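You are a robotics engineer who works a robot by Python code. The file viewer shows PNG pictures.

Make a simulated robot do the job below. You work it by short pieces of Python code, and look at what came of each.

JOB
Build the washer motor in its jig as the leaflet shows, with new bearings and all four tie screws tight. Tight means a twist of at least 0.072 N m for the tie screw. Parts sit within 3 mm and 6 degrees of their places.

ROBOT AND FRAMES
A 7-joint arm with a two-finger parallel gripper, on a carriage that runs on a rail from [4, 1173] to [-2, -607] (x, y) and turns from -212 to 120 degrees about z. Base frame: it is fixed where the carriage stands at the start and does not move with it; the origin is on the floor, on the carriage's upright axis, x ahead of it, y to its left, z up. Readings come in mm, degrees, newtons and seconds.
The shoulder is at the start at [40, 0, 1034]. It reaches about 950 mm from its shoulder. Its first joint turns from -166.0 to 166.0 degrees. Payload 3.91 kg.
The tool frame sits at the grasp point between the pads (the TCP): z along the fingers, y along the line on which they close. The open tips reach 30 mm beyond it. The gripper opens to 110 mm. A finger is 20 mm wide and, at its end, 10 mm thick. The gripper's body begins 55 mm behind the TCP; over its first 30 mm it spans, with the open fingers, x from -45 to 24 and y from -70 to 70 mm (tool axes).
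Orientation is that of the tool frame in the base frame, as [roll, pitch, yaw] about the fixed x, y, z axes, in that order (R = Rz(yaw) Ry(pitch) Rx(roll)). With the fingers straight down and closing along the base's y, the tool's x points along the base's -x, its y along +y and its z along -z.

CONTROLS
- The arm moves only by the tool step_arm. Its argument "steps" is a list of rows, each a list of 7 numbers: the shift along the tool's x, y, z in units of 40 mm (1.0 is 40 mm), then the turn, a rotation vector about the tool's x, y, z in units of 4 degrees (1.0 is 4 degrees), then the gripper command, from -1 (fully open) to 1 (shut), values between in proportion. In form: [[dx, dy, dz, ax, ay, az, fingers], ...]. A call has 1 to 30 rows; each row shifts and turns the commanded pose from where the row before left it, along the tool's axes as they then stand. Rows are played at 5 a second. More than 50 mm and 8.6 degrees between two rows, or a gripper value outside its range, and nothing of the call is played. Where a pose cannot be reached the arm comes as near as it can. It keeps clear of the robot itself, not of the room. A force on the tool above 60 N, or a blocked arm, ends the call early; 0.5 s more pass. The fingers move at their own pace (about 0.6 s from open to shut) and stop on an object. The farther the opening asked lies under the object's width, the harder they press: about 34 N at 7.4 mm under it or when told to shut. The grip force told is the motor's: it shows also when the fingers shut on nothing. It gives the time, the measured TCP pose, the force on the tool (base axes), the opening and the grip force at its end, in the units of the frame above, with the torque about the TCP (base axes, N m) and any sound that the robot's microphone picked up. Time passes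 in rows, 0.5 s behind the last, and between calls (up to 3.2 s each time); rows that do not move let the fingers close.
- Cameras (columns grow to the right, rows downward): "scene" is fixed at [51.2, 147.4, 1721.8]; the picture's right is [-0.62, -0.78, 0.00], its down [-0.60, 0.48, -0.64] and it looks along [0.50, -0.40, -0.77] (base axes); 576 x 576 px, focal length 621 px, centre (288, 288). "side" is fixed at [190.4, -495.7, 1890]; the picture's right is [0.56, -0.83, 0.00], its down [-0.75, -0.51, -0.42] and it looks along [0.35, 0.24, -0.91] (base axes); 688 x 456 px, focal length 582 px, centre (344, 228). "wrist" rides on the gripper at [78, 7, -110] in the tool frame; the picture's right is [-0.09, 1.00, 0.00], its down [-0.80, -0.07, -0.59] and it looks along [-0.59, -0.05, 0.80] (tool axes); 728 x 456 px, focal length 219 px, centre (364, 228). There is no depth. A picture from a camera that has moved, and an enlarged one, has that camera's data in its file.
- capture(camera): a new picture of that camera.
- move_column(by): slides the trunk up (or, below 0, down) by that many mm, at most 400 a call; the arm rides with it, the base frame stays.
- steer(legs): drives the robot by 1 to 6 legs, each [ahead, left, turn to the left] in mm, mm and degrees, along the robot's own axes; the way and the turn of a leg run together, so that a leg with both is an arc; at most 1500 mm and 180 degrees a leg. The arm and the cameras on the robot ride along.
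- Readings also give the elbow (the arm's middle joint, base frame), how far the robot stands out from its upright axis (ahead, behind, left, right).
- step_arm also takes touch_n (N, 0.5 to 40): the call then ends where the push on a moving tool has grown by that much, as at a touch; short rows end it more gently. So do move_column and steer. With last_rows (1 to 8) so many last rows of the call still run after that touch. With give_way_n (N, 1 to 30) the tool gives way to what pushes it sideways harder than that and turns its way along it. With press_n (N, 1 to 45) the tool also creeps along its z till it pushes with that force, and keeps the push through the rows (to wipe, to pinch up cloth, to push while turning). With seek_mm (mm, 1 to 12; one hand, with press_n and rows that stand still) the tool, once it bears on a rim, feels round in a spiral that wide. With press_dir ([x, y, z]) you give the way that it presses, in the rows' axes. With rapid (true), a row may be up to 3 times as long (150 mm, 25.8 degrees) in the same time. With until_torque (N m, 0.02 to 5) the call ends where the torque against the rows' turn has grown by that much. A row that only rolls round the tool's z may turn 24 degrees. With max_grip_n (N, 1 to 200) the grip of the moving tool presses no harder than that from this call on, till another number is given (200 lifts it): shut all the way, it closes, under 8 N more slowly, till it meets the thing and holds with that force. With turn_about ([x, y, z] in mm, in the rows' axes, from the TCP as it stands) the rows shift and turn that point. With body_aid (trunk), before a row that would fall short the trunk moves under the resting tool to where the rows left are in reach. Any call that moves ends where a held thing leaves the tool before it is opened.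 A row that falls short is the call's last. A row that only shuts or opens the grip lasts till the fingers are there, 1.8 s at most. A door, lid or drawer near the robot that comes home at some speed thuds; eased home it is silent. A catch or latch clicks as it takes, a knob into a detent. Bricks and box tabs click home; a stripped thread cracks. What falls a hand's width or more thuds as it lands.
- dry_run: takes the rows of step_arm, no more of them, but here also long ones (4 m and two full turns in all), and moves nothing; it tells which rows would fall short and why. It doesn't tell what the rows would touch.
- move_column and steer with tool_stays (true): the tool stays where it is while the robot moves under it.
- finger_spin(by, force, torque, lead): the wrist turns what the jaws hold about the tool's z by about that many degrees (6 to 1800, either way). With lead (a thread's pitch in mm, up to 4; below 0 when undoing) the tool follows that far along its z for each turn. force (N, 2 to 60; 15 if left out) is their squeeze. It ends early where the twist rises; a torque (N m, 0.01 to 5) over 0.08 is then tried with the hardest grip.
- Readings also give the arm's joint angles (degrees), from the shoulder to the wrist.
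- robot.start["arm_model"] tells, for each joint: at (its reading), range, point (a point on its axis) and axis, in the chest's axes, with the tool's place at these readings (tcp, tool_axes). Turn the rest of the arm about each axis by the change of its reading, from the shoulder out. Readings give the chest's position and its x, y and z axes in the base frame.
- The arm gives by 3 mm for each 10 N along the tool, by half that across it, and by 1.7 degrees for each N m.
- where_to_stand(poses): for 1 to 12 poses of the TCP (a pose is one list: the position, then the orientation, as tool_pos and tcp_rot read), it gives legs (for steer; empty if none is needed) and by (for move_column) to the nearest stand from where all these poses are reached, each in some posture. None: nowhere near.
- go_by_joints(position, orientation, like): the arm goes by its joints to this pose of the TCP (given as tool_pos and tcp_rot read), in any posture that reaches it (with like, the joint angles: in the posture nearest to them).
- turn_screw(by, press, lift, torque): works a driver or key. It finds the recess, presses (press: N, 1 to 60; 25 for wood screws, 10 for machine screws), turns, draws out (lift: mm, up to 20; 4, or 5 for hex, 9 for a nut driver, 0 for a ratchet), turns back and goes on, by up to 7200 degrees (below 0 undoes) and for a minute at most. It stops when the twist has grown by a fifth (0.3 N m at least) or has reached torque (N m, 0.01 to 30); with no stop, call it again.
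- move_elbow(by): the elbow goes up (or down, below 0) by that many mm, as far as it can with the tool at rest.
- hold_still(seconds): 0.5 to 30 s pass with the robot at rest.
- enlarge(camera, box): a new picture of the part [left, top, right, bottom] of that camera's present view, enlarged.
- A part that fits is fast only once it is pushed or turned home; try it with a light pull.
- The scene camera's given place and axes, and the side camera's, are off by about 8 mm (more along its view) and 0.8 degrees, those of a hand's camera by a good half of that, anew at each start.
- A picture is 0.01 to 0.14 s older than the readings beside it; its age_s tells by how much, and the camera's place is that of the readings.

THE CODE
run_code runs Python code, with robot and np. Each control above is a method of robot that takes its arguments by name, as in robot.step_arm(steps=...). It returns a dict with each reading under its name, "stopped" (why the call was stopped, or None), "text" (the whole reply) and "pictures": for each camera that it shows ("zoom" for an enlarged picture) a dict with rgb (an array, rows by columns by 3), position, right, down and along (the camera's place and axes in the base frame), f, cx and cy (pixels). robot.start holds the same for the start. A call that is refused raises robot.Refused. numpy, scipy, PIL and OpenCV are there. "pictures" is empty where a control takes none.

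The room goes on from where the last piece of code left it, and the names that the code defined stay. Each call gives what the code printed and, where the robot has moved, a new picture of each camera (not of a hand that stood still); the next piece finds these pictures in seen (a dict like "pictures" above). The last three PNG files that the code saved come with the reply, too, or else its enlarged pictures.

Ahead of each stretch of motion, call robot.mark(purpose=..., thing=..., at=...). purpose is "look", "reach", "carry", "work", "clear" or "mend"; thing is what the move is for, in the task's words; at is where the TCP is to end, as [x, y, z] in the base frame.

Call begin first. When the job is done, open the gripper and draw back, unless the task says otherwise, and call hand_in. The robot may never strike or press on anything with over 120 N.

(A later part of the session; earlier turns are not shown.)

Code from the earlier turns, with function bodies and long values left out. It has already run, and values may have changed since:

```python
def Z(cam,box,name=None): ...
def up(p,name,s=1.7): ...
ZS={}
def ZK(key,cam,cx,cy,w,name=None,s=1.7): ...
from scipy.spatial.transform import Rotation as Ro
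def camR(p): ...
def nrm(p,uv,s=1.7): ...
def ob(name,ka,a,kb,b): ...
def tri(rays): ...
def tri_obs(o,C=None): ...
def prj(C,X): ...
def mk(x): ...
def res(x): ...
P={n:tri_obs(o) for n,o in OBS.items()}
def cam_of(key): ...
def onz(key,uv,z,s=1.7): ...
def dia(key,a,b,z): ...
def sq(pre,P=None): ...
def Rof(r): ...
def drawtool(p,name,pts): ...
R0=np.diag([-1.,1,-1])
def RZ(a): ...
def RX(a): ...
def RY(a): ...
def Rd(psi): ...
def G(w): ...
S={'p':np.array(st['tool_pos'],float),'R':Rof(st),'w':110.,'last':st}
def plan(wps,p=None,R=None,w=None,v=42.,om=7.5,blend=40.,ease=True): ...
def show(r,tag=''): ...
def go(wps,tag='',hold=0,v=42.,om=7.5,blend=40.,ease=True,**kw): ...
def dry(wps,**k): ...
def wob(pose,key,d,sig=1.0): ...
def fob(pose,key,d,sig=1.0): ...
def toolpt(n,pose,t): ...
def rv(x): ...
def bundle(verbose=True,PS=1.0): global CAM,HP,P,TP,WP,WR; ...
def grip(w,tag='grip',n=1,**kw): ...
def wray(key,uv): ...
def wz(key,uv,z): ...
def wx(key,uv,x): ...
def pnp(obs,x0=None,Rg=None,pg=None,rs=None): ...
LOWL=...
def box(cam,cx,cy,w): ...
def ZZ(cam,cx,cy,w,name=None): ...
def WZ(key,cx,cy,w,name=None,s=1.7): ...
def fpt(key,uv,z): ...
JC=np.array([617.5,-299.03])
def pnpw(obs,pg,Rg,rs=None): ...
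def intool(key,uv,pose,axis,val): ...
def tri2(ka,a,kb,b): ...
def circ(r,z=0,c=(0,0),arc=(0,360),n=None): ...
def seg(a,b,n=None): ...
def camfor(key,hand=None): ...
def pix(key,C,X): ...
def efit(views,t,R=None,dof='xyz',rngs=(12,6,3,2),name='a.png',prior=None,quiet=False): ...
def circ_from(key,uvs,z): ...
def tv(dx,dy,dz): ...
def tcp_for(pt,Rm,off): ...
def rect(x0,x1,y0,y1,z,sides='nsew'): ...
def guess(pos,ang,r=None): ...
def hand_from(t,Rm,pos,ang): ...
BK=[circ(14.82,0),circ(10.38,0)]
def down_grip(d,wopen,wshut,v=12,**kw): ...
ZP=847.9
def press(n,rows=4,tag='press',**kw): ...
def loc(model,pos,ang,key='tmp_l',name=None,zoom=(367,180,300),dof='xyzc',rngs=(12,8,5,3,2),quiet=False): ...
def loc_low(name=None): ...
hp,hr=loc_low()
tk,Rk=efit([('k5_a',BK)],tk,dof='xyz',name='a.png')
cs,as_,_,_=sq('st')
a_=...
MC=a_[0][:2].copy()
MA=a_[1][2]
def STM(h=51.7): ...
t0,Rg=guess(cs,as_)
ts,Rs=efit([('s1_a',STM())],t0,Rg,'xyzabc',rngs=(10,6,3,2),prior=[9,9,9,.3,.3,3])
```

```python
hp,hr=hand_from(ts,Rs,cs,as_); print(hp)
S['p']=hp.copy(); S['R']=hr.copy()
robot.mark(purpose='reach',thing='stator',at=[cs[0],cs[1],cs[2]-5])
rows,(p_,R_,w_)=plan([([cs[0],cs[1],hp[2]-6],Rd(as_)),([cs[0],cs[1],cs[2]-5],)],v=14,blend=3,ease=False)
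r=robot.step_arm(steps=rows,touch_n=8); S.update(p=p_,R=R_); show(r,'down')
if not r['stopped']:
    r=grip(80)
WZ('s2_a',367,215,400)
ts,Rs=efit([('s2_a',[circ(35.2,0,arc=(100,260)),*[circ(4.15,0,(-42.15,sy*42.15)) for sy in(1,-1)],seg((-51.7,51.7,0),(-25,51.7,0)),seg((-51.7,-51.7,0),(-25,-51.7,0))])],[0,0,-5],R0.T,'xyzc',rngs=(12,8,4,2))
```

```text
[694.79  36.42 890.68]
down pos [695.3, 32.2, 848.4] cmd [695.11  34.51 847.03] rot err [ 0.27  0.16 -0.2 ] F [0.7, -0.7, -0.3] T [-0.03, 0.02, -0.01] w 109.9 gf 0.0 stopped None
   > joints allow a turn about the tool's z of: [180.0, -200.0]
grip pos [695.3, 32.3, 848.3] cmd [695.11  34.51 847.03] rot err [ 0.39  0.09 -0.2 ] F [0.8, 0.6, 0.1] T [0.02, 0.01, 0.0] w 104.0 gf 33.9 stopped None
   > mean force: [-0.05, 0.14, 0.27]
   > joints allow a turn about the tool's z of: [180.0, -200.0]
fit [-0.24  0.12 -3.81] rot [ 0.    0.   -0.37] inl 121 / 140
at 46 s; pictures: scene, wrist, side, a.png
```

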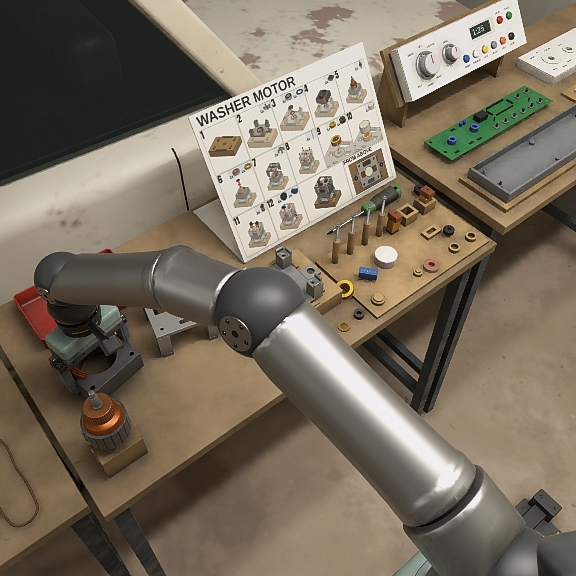

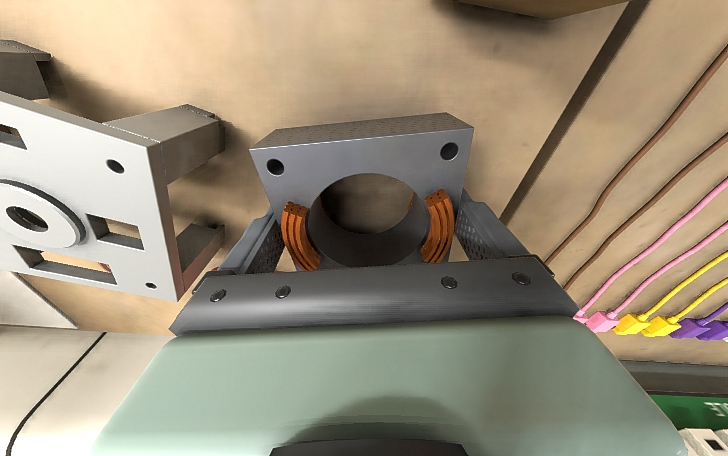

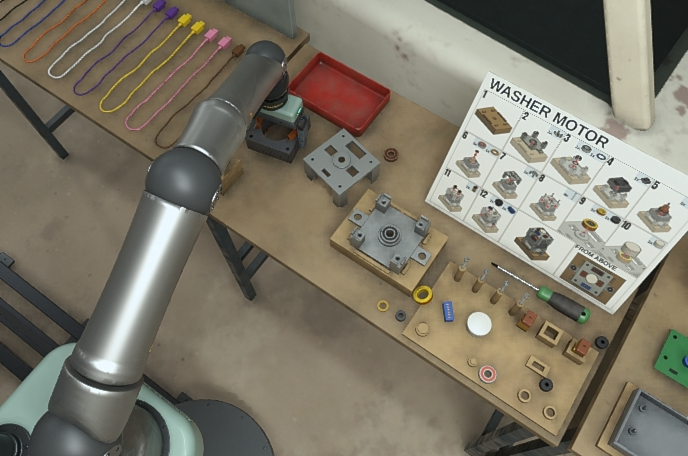

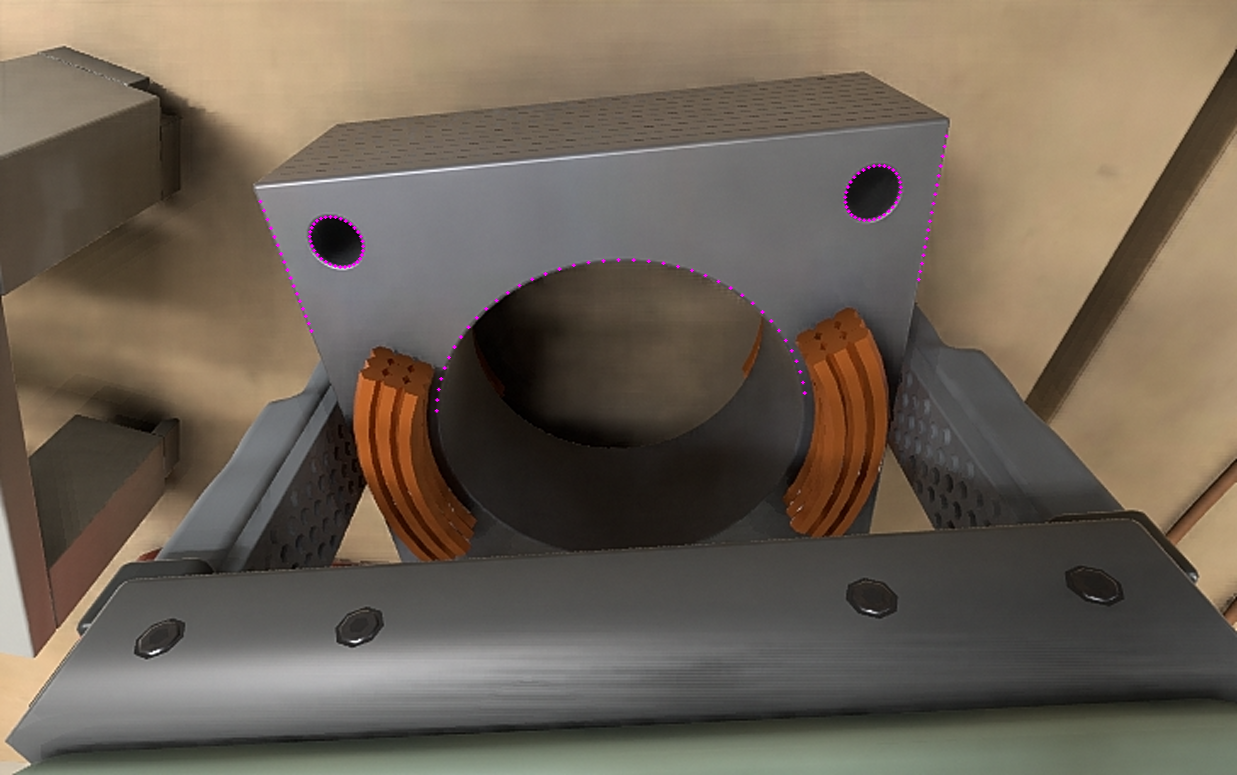

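```python
STH=[circ(35.2,0,arc=(110,250)),*[circ(4.2,0,(-42.15,sy*42.15)) for sy in(1,-1)],seg((-51.8,51.8,0),(-25,51.8,0)),seg((-51.8,-51.8,0),(-25,-51.8,0)),seg((-51.8,-51.8,-40),(-51.8,51.8,-40))]
S['p']=np.array([695.2,33.2,848.2])
robot.mark(purpose='carry',thing='stator',at=[618,-298.7,915])
r=go([(S['p']+[0,0,25],)],'lift',v=15,hold=3)
WZ('s3_a',367,215,400)
ts,Rs=efit([('s3_a',STH)],ts,R0.T,'xyzabc',rngs=(12,8,4,2))
```

```text
lift pos [695.4, 33.7, 873.0] cmd [695.2  33.2 873.2] rot err [ 0.25  0.26 -0.2 ] F [0.4, 0.2, -19.2] T [0.04, 0.01, -0.02] w 104.0 gf 34.5 stopped None
   > mean force: [-0.16, -0.07, -19.54]
   > joints allow a turn about the tool's z of: [180.0, -200.0]
fit [-0.13  0.1  -3.52] rot [-0.3   0.29 -0.35] inl 155 / 165
at 48 s; pictures: scene, wrist, side, a.png
```

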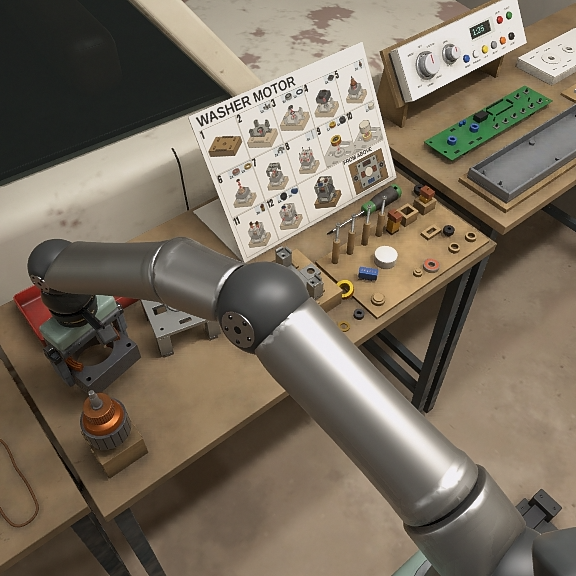

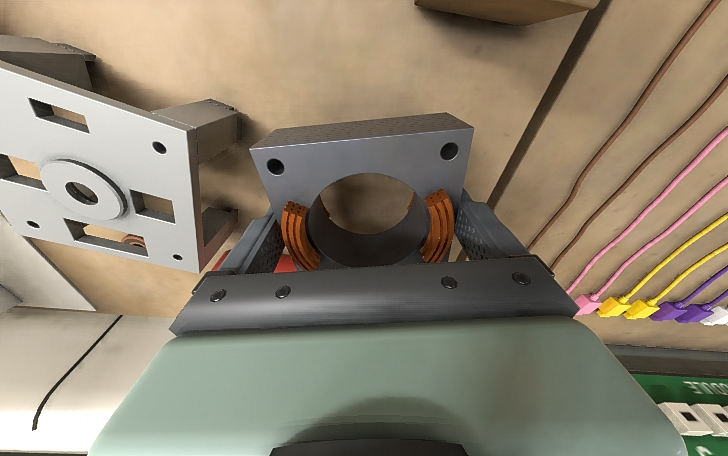

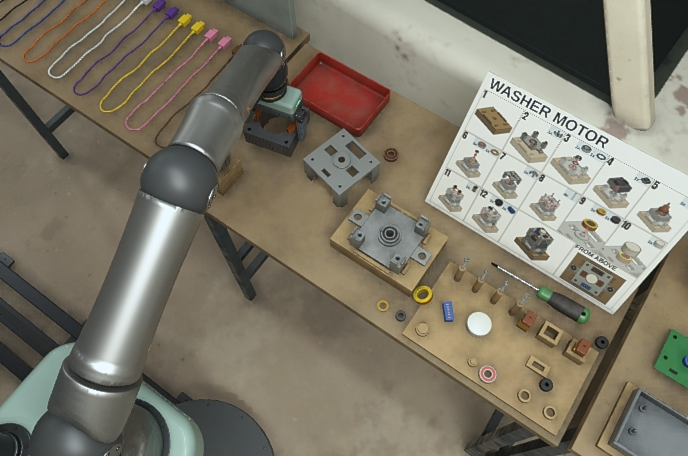

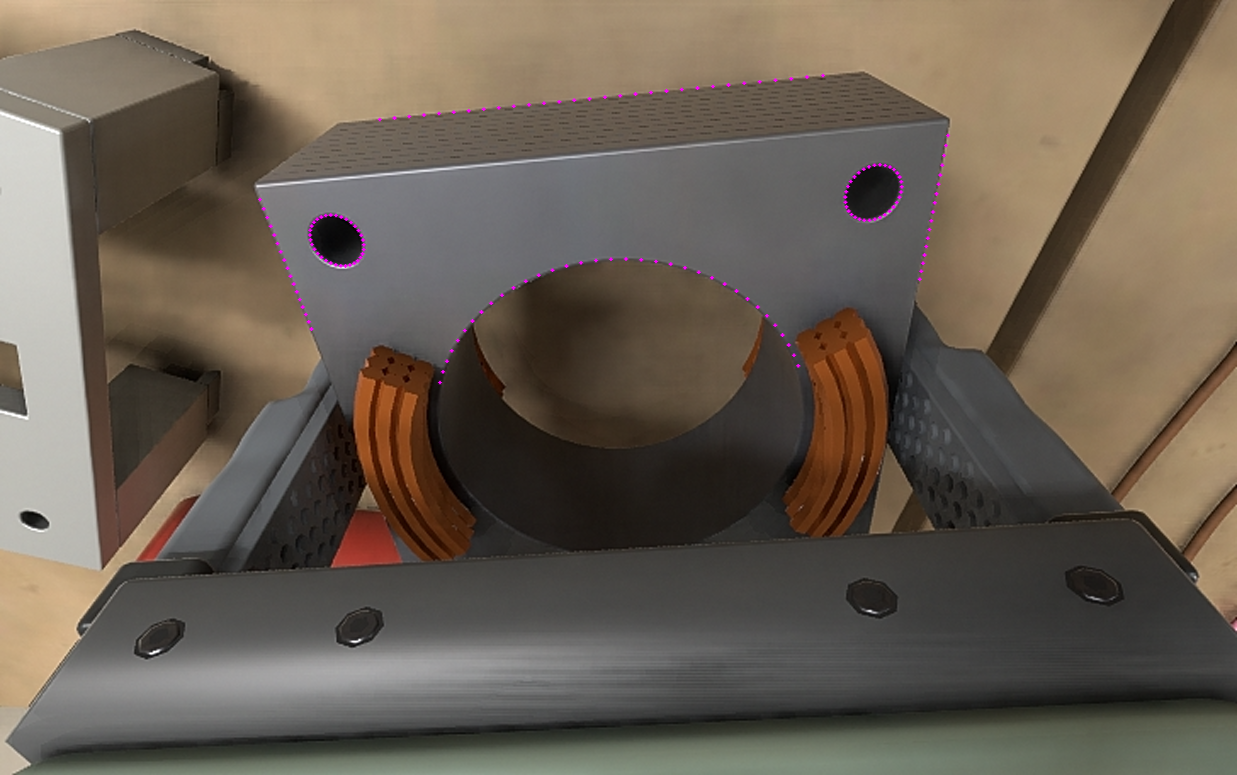

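```python
ZPOST=ZP+30.65
Rm=RZ(90+MA)@Rs.T
q=tcp_for([*MC,ZPOST+40+15],Rm,ts); print(q)
r=go([([693,30,955],),([q[0],q[1]+20,965],Rm),(q,)],'to jig',v=30,om=5.5,blend=40,hold=2)
WZ('s4_a',367,190,400,'a.png')
ZK('sc_s4','scene',283,280,110,'b.png'); ZK('sd_s4','side',395,228,130,'c.png')
```

```text
[ 618.19 -298.8   930.03]
to jig pos [618.2, -298.5, 929.2] cmd [ 618.19 -298.8   930.03] rot err [ 0.31  0.1  -0.12] F [0.2, -0.1, -19.4] T [-0.02, -0.01, 0.0] w 104.0 gf 33.6 stopped None
   > mean force: [-0.05, -0.19, -19.62]
   > joints allow a turn about the tool's z of: [310.0, -100.0]
at 53 s; pictures: scene, wrist, side, a.png, b.png, c.png
```

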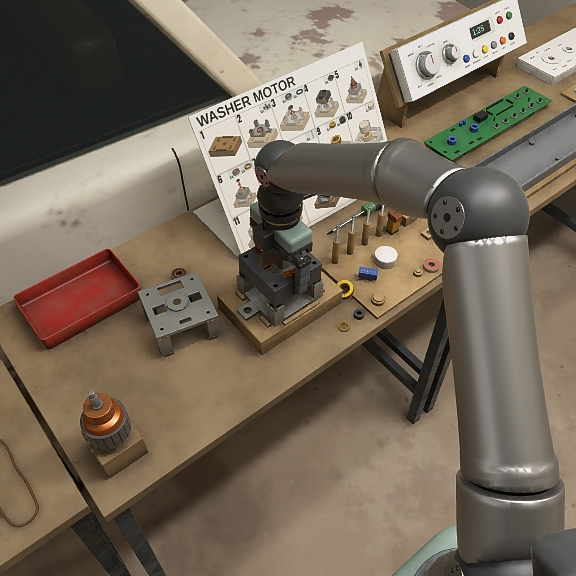

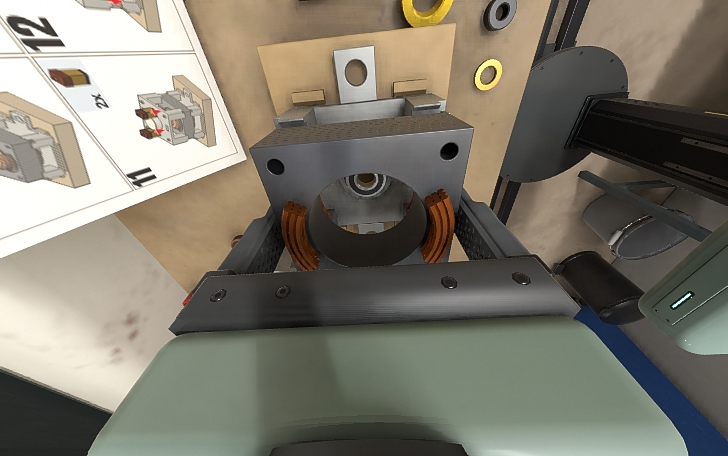

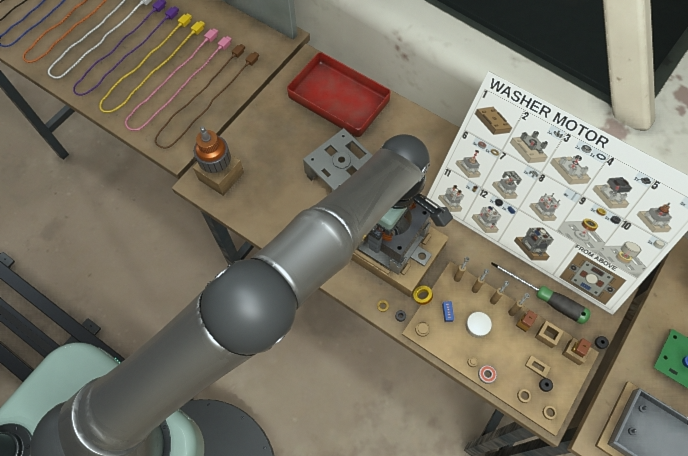

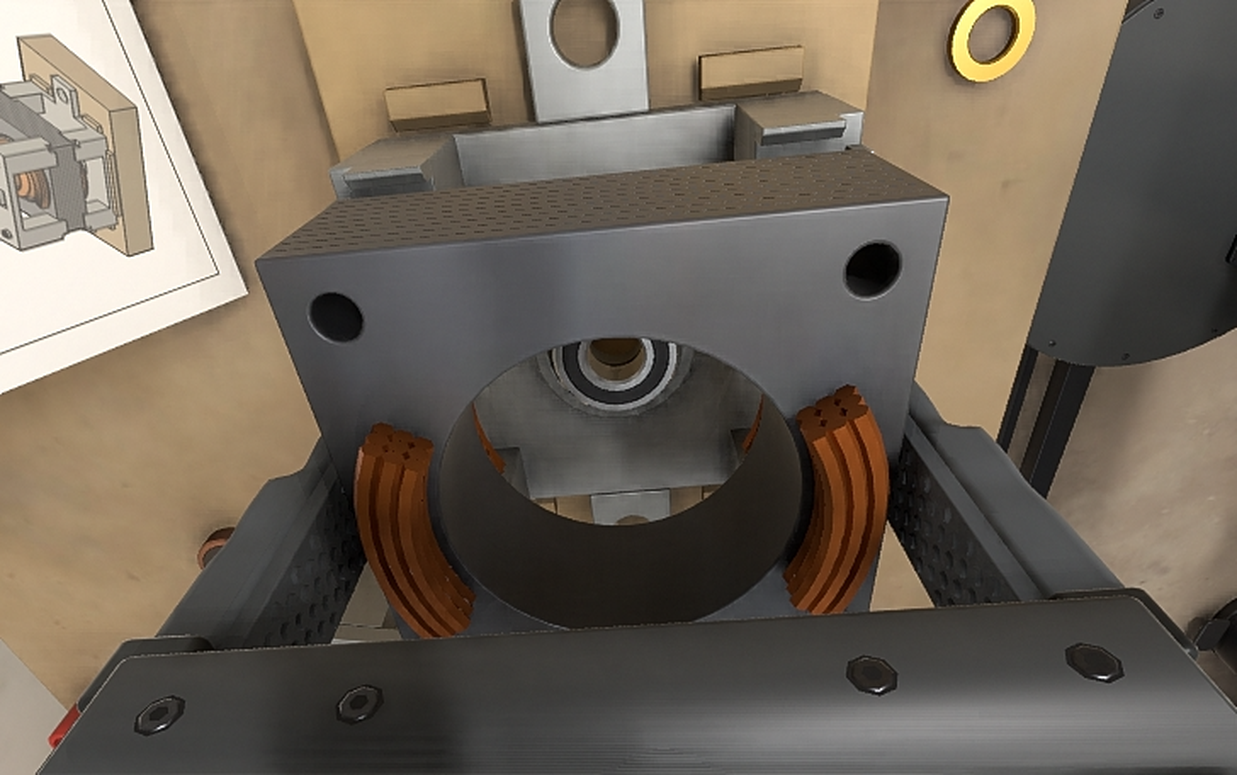

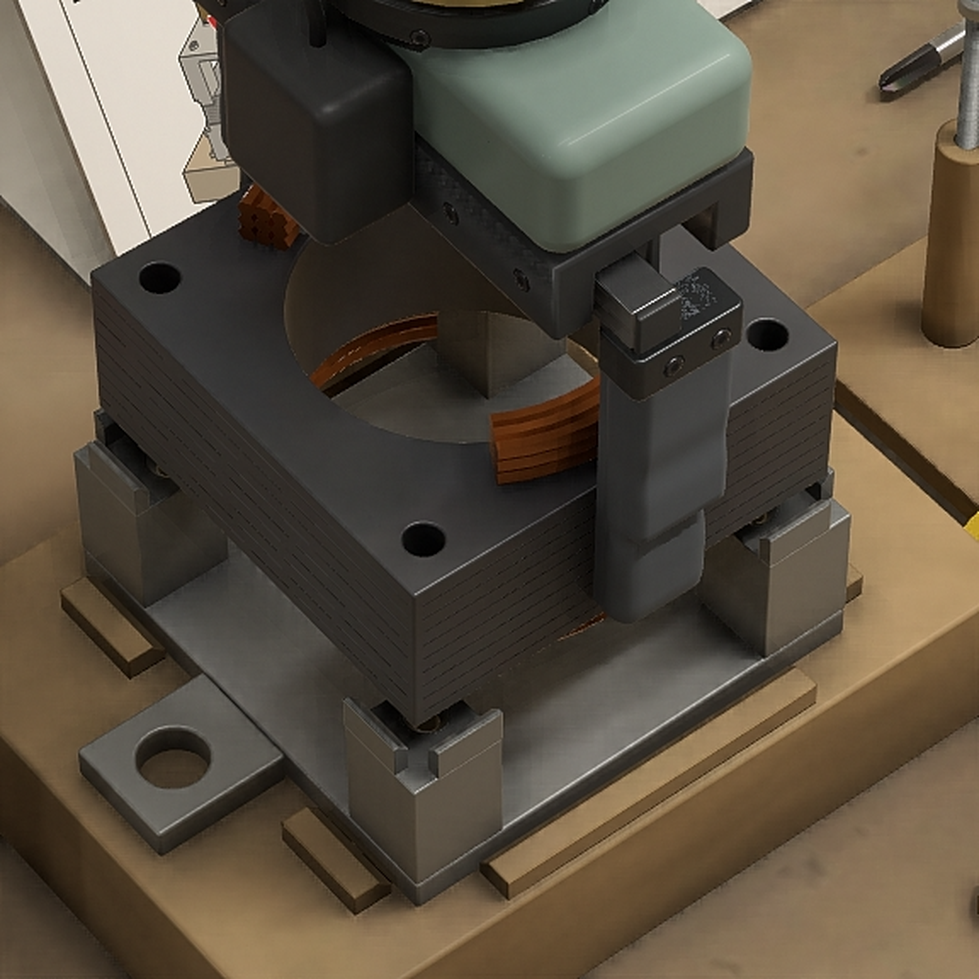

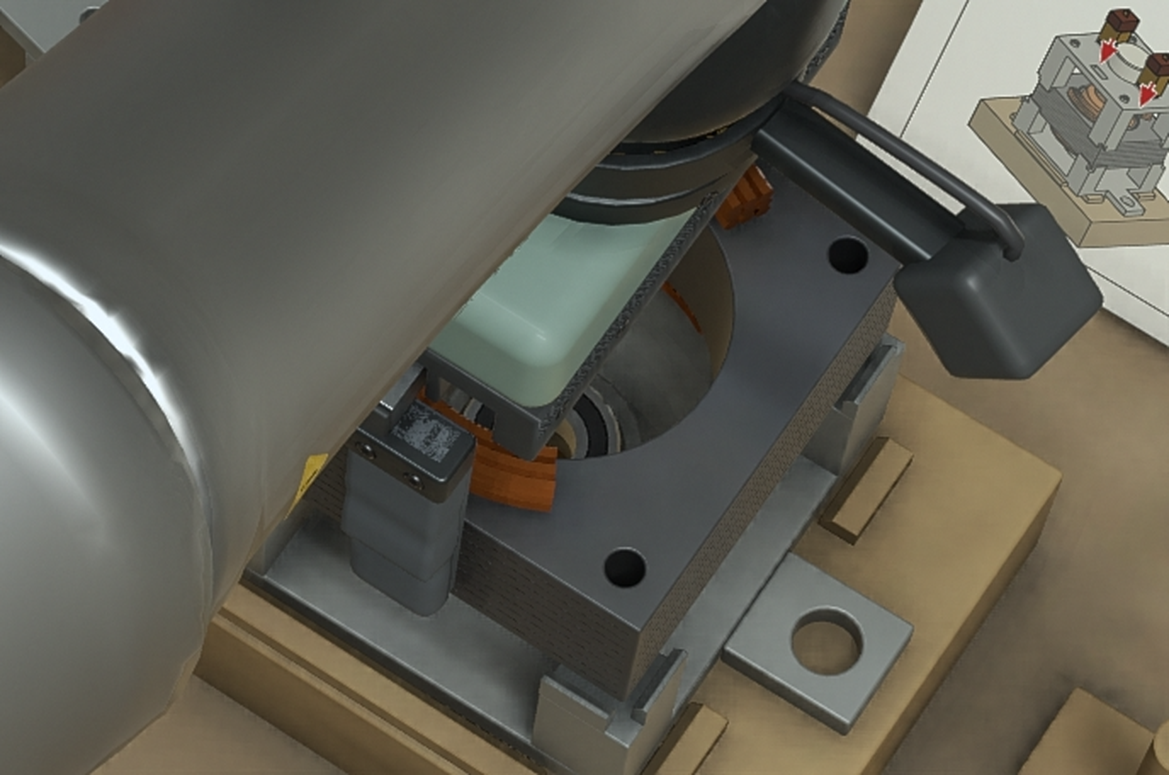

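```python
H4={'A':(42.15,42.15,0),'B':(42.15,-42.15,0),'C':(-42.15,-42.15,0),'D':(-42.15,42.15,0)}
a_=pnpw([(H4['A'],'sc_s4',(160,277)),(H4['C'],'sc_s4',(767,335)),(H4['D'],'sc_s4',(424,539)),(H4['B'],'sd_s4',(848,255)),(H4['C'],'sd_s4',(625,568))],np.r_[MC,933],np.eye(3)); print(a_,MC,MA)
M2=[circ(4.2,0,H4[k][:2]) for k in 'ACD'];M3=[circ(4.2,0,H4[k][:2]) for k in 'BC']
t,Rq=efit([('sc_s4',M2),('sd_s4',M3)],a_[0],rv(a_[1]),'xyzabc',rngs=(3,2),name=None); print(np.degrees(Ro.from_matrix(Rq).as_rotvec()))
ts2,Rs2=efit([('s4_a',STH)],ts,Rs,'xyzabc',rngs=(6,4,2),name=None)
```

```text
(array([ 616.93, -299.28,  932.48]), array([ 0.81, -0.49, -0.23]), np.float64(0.4349261287120623)) [ 618.08 -298.69] 0.27284901349002855
fit [ 616.98 -299.3   932.07] rot [-0.07  0.21 -0.02] inl 154 / 165
[ 0.74 -0.29 -0.26]
fit [-0.19  0.07 -3.53] rot [0.29 0.12 0.12] inl 151 / 165
at 53 s; pictures: none, as the robot has not moved
```

```python
Rn=rv([-0.55,0.25,0.45])@S['R']
p0=S['p'].copy()
r=go([(p0+[1.05,0.6,-3],Rn),(p0+[1.05,0.6,-26],)],'lower',v=4,blend=1,ease=False,touch_n=18)
ZK('sc_s5','scene',283,280,110,'b.png'); ZK('sd_s5','side',395,228,130)
t,Rq=efit([('sc_s5',M2),('sd_s5',M3)],[*MC,ZPOST+40],RZ(MA),'xyzabc',rngs=(10,6,3,2),name='a.png'); print(np.degrees(Ro.from_matrix(Rq).as_rotvec()))
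```

```text
lower pos [618.3, -298.1, 915.7] cmd [ 618.3 -298.1  915.7] rot err [0.26 0.05 0.03] F [-0.7, -0.4, -16.5] T [-0.23, 0.18, -0.13] w 104.0 gf 34.2 stopped stopped in row 7: the force on the tool changed by as much as was asked; the commanded pose now lies on the row's line, as far along as the tool got
   > joints allow a turn about the tool's z of: [310.0, -100.0]
   > stopped in row 7: the force on the tool changed by as much as was asked; the commanded pose now lies on the row's line, as far along as the tool got
fit [ 617.48 -297.85  918.67] rot [0.06 0.09 0.11] inl 159 / 165
[0.07 0.09 0.38]
at 55 s; pictures: scene, wrist, side, b.png, a.png, ya.png
```

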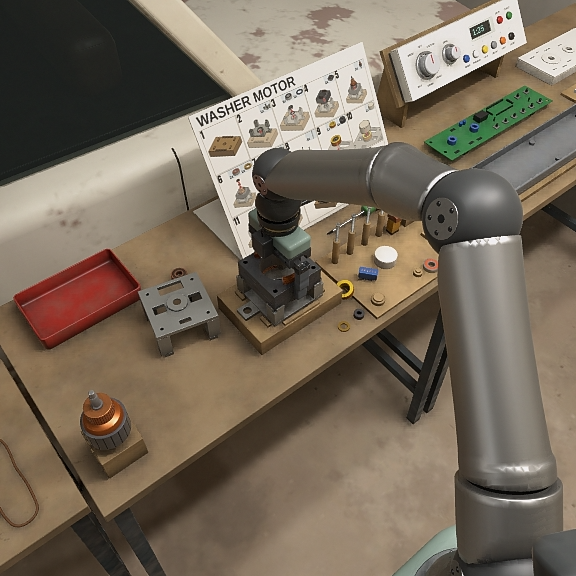

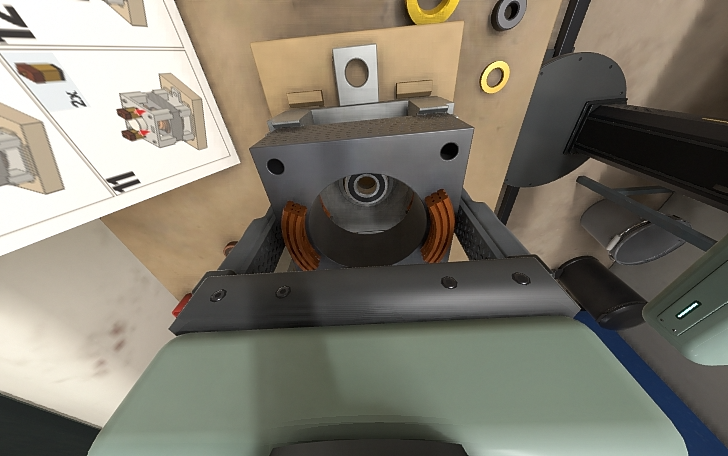

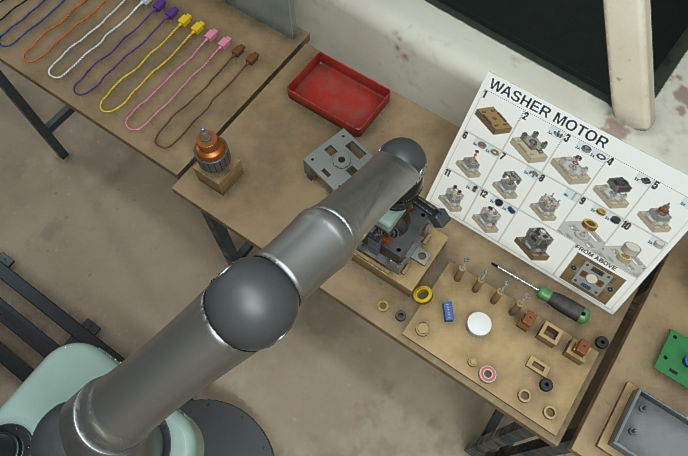

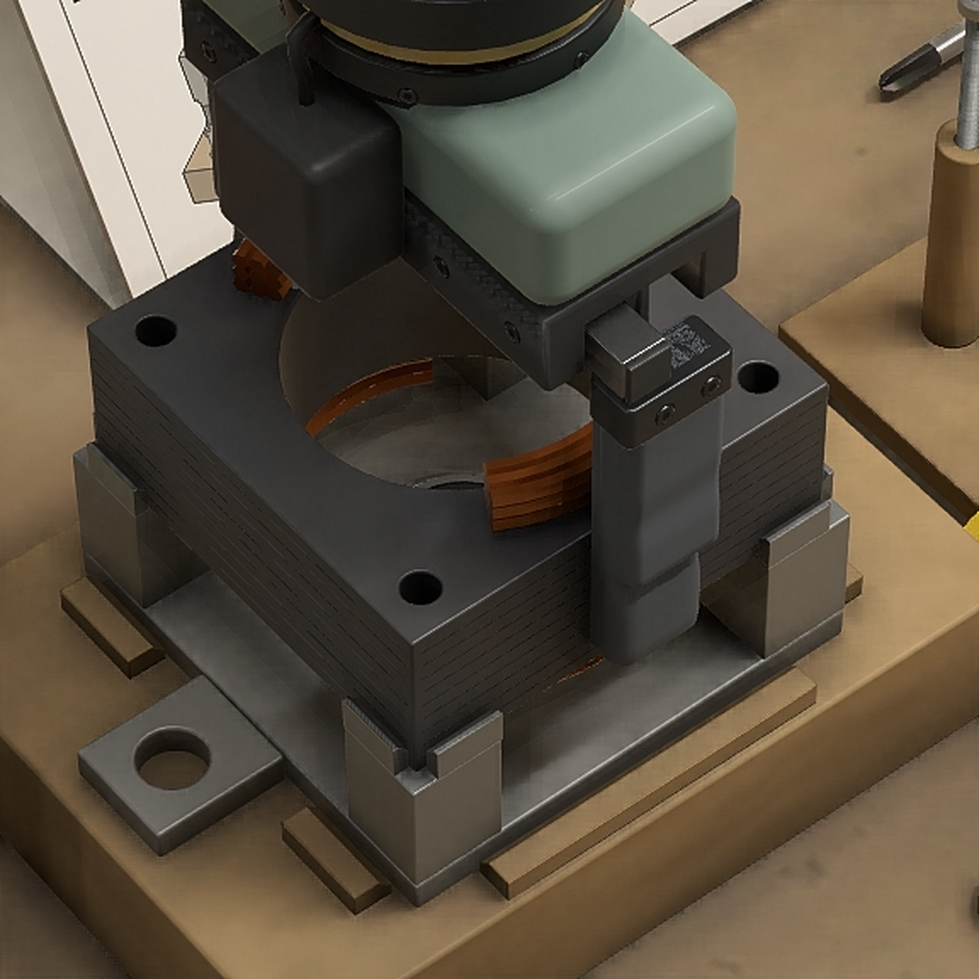

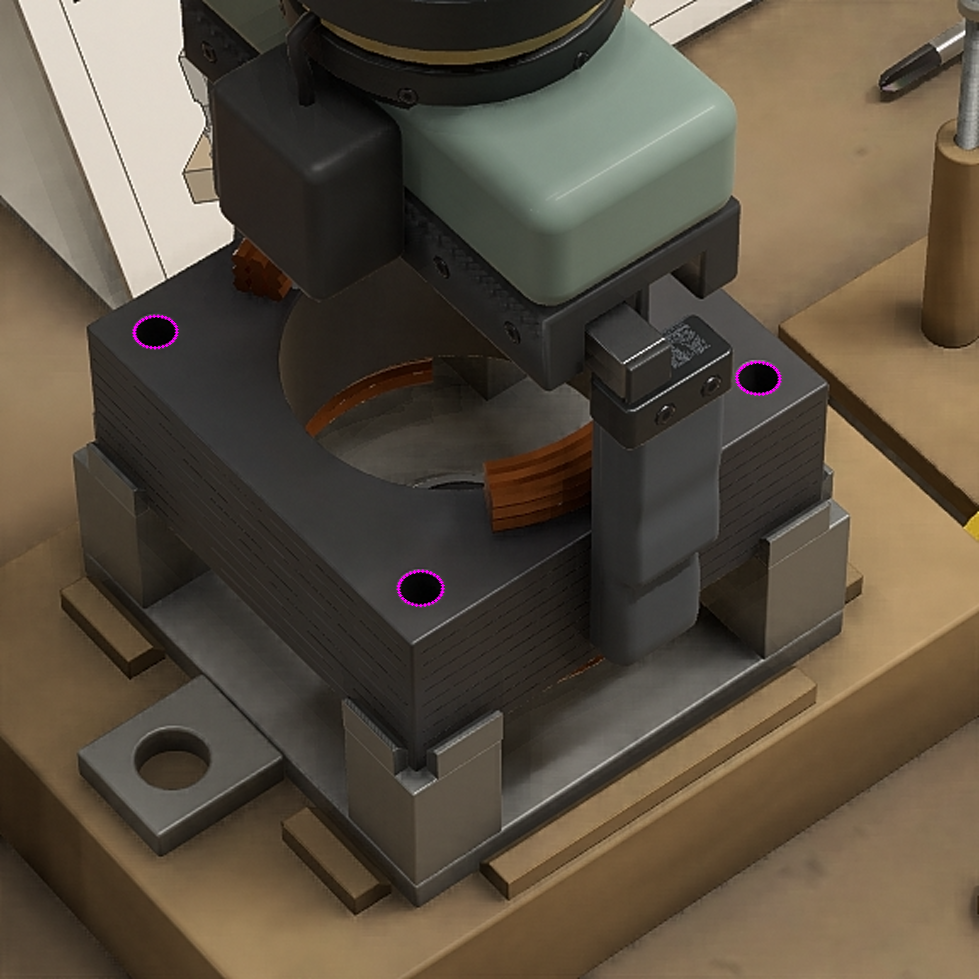

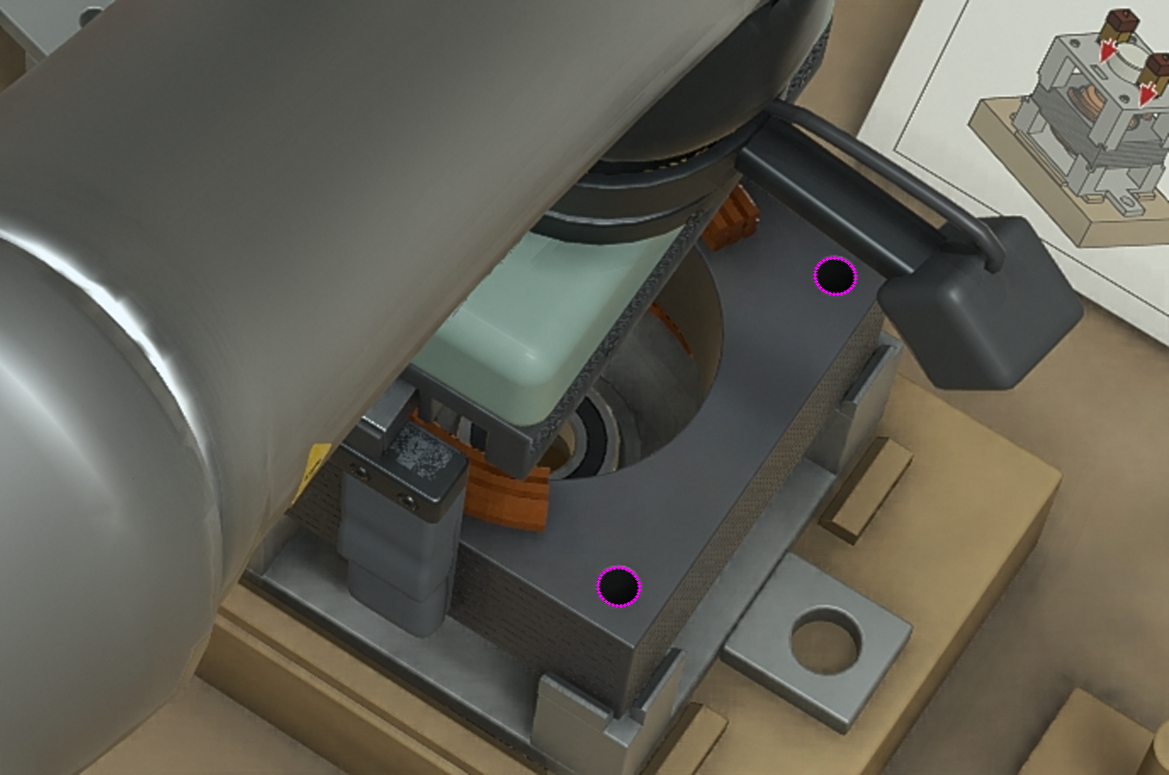

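```python
p0=S['p'].copy()
r=go([(p0+[0.5,-0.8,0],),(p0+[0.5,-0.8,-4],)],'settle',v=2,blend=0.1,ease=False,hold=1)
robot.mark(purpose='clear',thing='stator',at=[618,-298.7,985])
r=grip(110,'open')
ZK('sc_s5','scene',283,280,110); ZK('sd_s5','side',395,228,130)
t,Rq=efit([('sc_s5',M2),('sd_s5',M3)],[*MC,ZPOST+40],RZ(MA),'xyzabc',rngs=(10,6,3,2),name=None); print(np.degrees(Ro.from_matrix(Rq).as_rotvec()))
print('rotor')
for key,uvs,z in [('sd_rot',[(395,180),(500,265),(607,175),(510,90)],None)]: pass
ZK('sc_rot','scene',112,435,100); ZK('sd_rot','side',215,160,116)
rt=P['rotT']
for nm,ka,ua,kb,ub in [('comm','sc_rot',[(205,215),(330,322),(484,175),(370,77)],'sd_rot',[(395,180),(500,265),(607,175),(510,90)]),('lam','sc_rot',[(175,370),(380,526),(632,290),(560,150)],'sd_rot',[(370,300),(530,429),(715,270),(670,178)]),('collar','sc_rot',[(279,195),(340,236),(399,180)],'sd_rot',[(450,170),(495,203),(540,165)])]:
    best=min((np.linalg.norm(circ_from(ka,ua,z)[0]-circ_from(kb,ub,z)[0]),z) for z in np.arange(860,980,.25))
    print(nm,best,circ_from(ka,ua,best[1]),circ_from(kb,ub,best[1]))
print(rt,P['rbC'],P['rbD'])
```

```text
settle pos [618.4, -298.1, 915.7] cmd [ 618.8 -298.9  911.7] rot err [0.26 0.15 0.02] F [-2.0, -0.6, -7.5] T [0.34, -0.5, -0.06] w 104.0 gf 34.0 stopped None
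   > joints allow a turn about the tool's z of: [310.0, -100.0]
open pos [619.8, -299.5, 915.6] cmd [ 618.8 -298.9  911.7] rot err [0.36 0.05 0.03] F [-0.6, 0.1, 0.3] T [0.0, 0.0, -0.02] w 110.0 gf 0.0 stopped None
   > mean force: [0.02, 0.05, -2.21]
   > joints allow a turn about the tool's z of: [310.0, -100.0]
fit [ 618.14 -298.06  918.54] rot [0.15 0.17 0.16] inl 142 / 165
[0.15 0.17 0.43]
rotor
comm (np.float64(0.16343063178208664), np.float64(944.5)) (array([551.35,  82.78, 944.5 ]), np.float64(19.936542317984177)) (array([551.25,  82.65, 944.5 ]), np.float64(19.992848397796443))
lam (np.float64(0.10097839778862253), np.float64(907.75)) (array([551.29,  82.55, 907.75]), np.float64(33.7204138433577)) (array([551.2 ,  82.54, 907.75]), np.float64(33.55721485626666))
collar (np.float64(0.09684321635505842), np.float64(948.75)) (array([551.11,  82.67, 948.75]), np.float64(8.536728075988167)) (array([551.02,  82.7 , 948.75]), np.float64(8.529657095031817))
[550.95  82.54 980.19] [516.54  48.11 851.46] [516.51 116.85 851.73]
at 58 s; pictures: scene, wrist, side, 176_zoom.png, 177_zoom.png, 178_zoom.png
```

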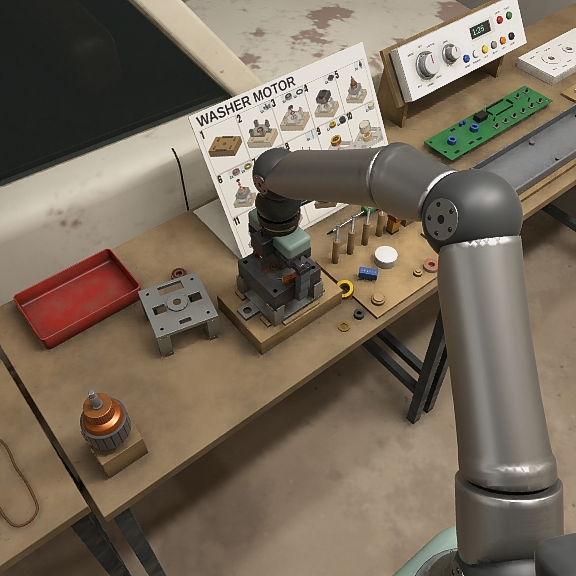

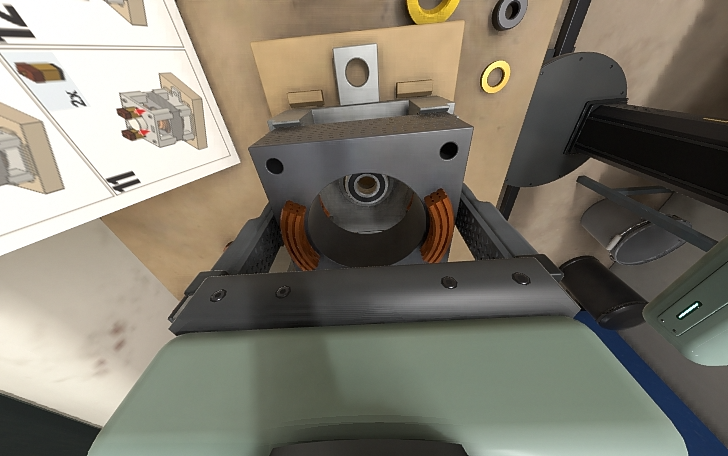

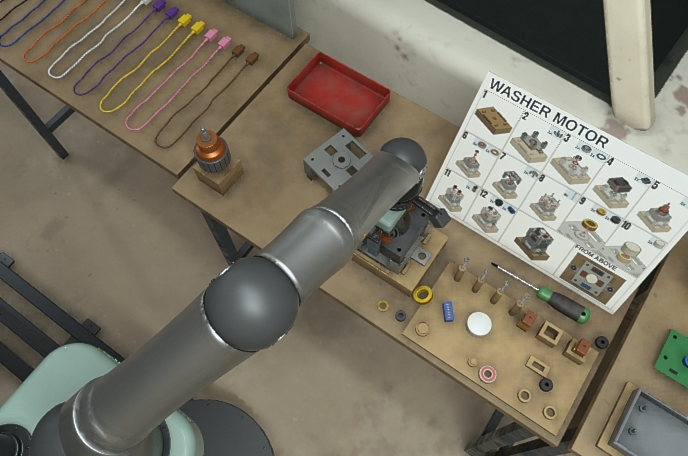

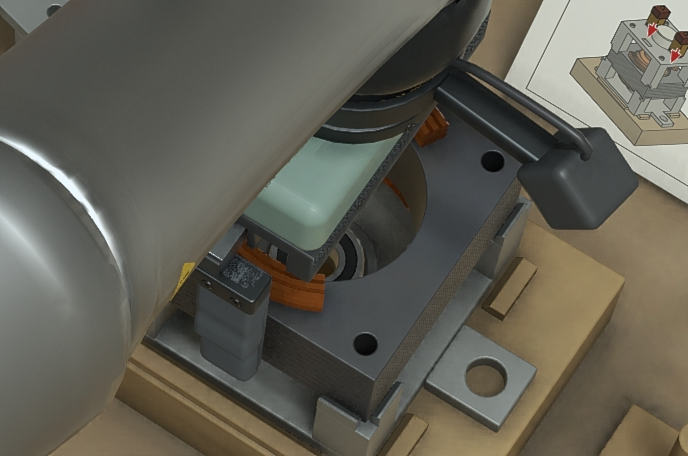

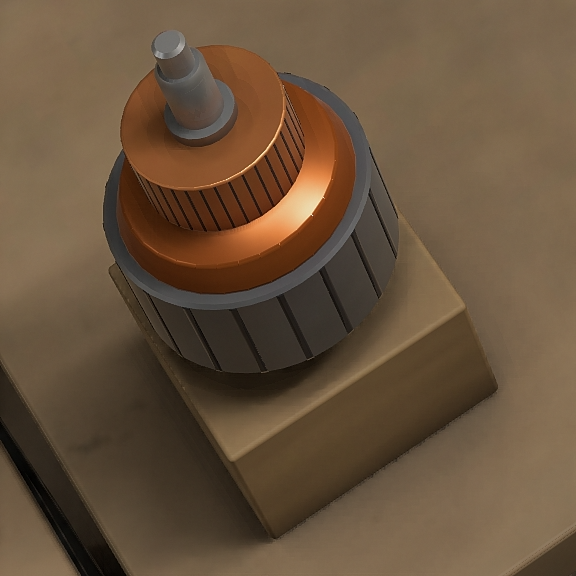

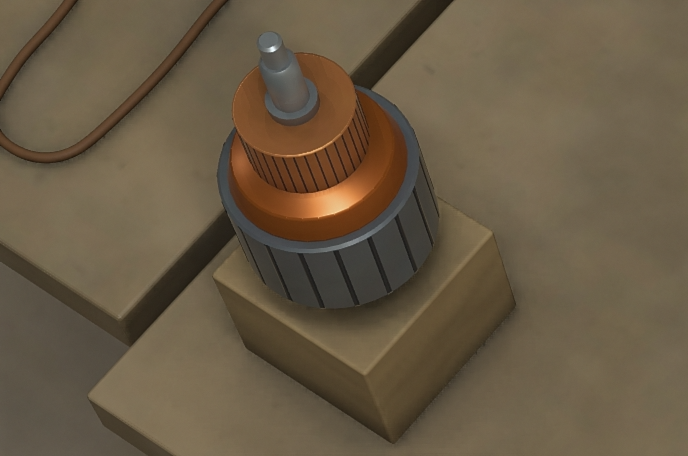

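```python
SC=t.copy()
S['p']=np.array([619.0,-299.0,915.3]); S['R']=Rof(S['last'])
RC=np.array([551.25,82.65])
robot.mark(purpose='reach',thing='rotor',at=[551.2,82.6,957])
r=go([([619,-299,985],None,110),([RC[0]+5,RC[1]-45,1045],Rd(20),56),([*RC,1030],Rd(15),54),([*RC,982],)],'to rotor',blend=35,hold=1)
WZ('r1_a',367,205,200)
RM=[circ(19.95,0,arc=(60,150)),circ(19.95,0,arc=(210,300)),circ(33.6,-37.3,arc=(60,120)),circ(33.6,-37.3,arc=(240,300)),circ(33.6,-76.5,arc=(130,230))]
up(ZS['r1_a'],'a.png')
ZK('sd_s6','side',395,228,130,'b.png')
```

```text
to rotor pos [553.5, 82.4, 977.3] cmd [551.25  82.65 982.  ] rot err [-0.22  0.05 -0.2 ] F [0.5, -0.3, 0.3] T [-0.03, 0.02, -0.01] w 54.2 gf 0.0 stopped None
   > joints allow a turn about the tool's z of: [200.0, -220.0]
at 62 s; pictures: scene, wrist, side, a.png, b.png
```

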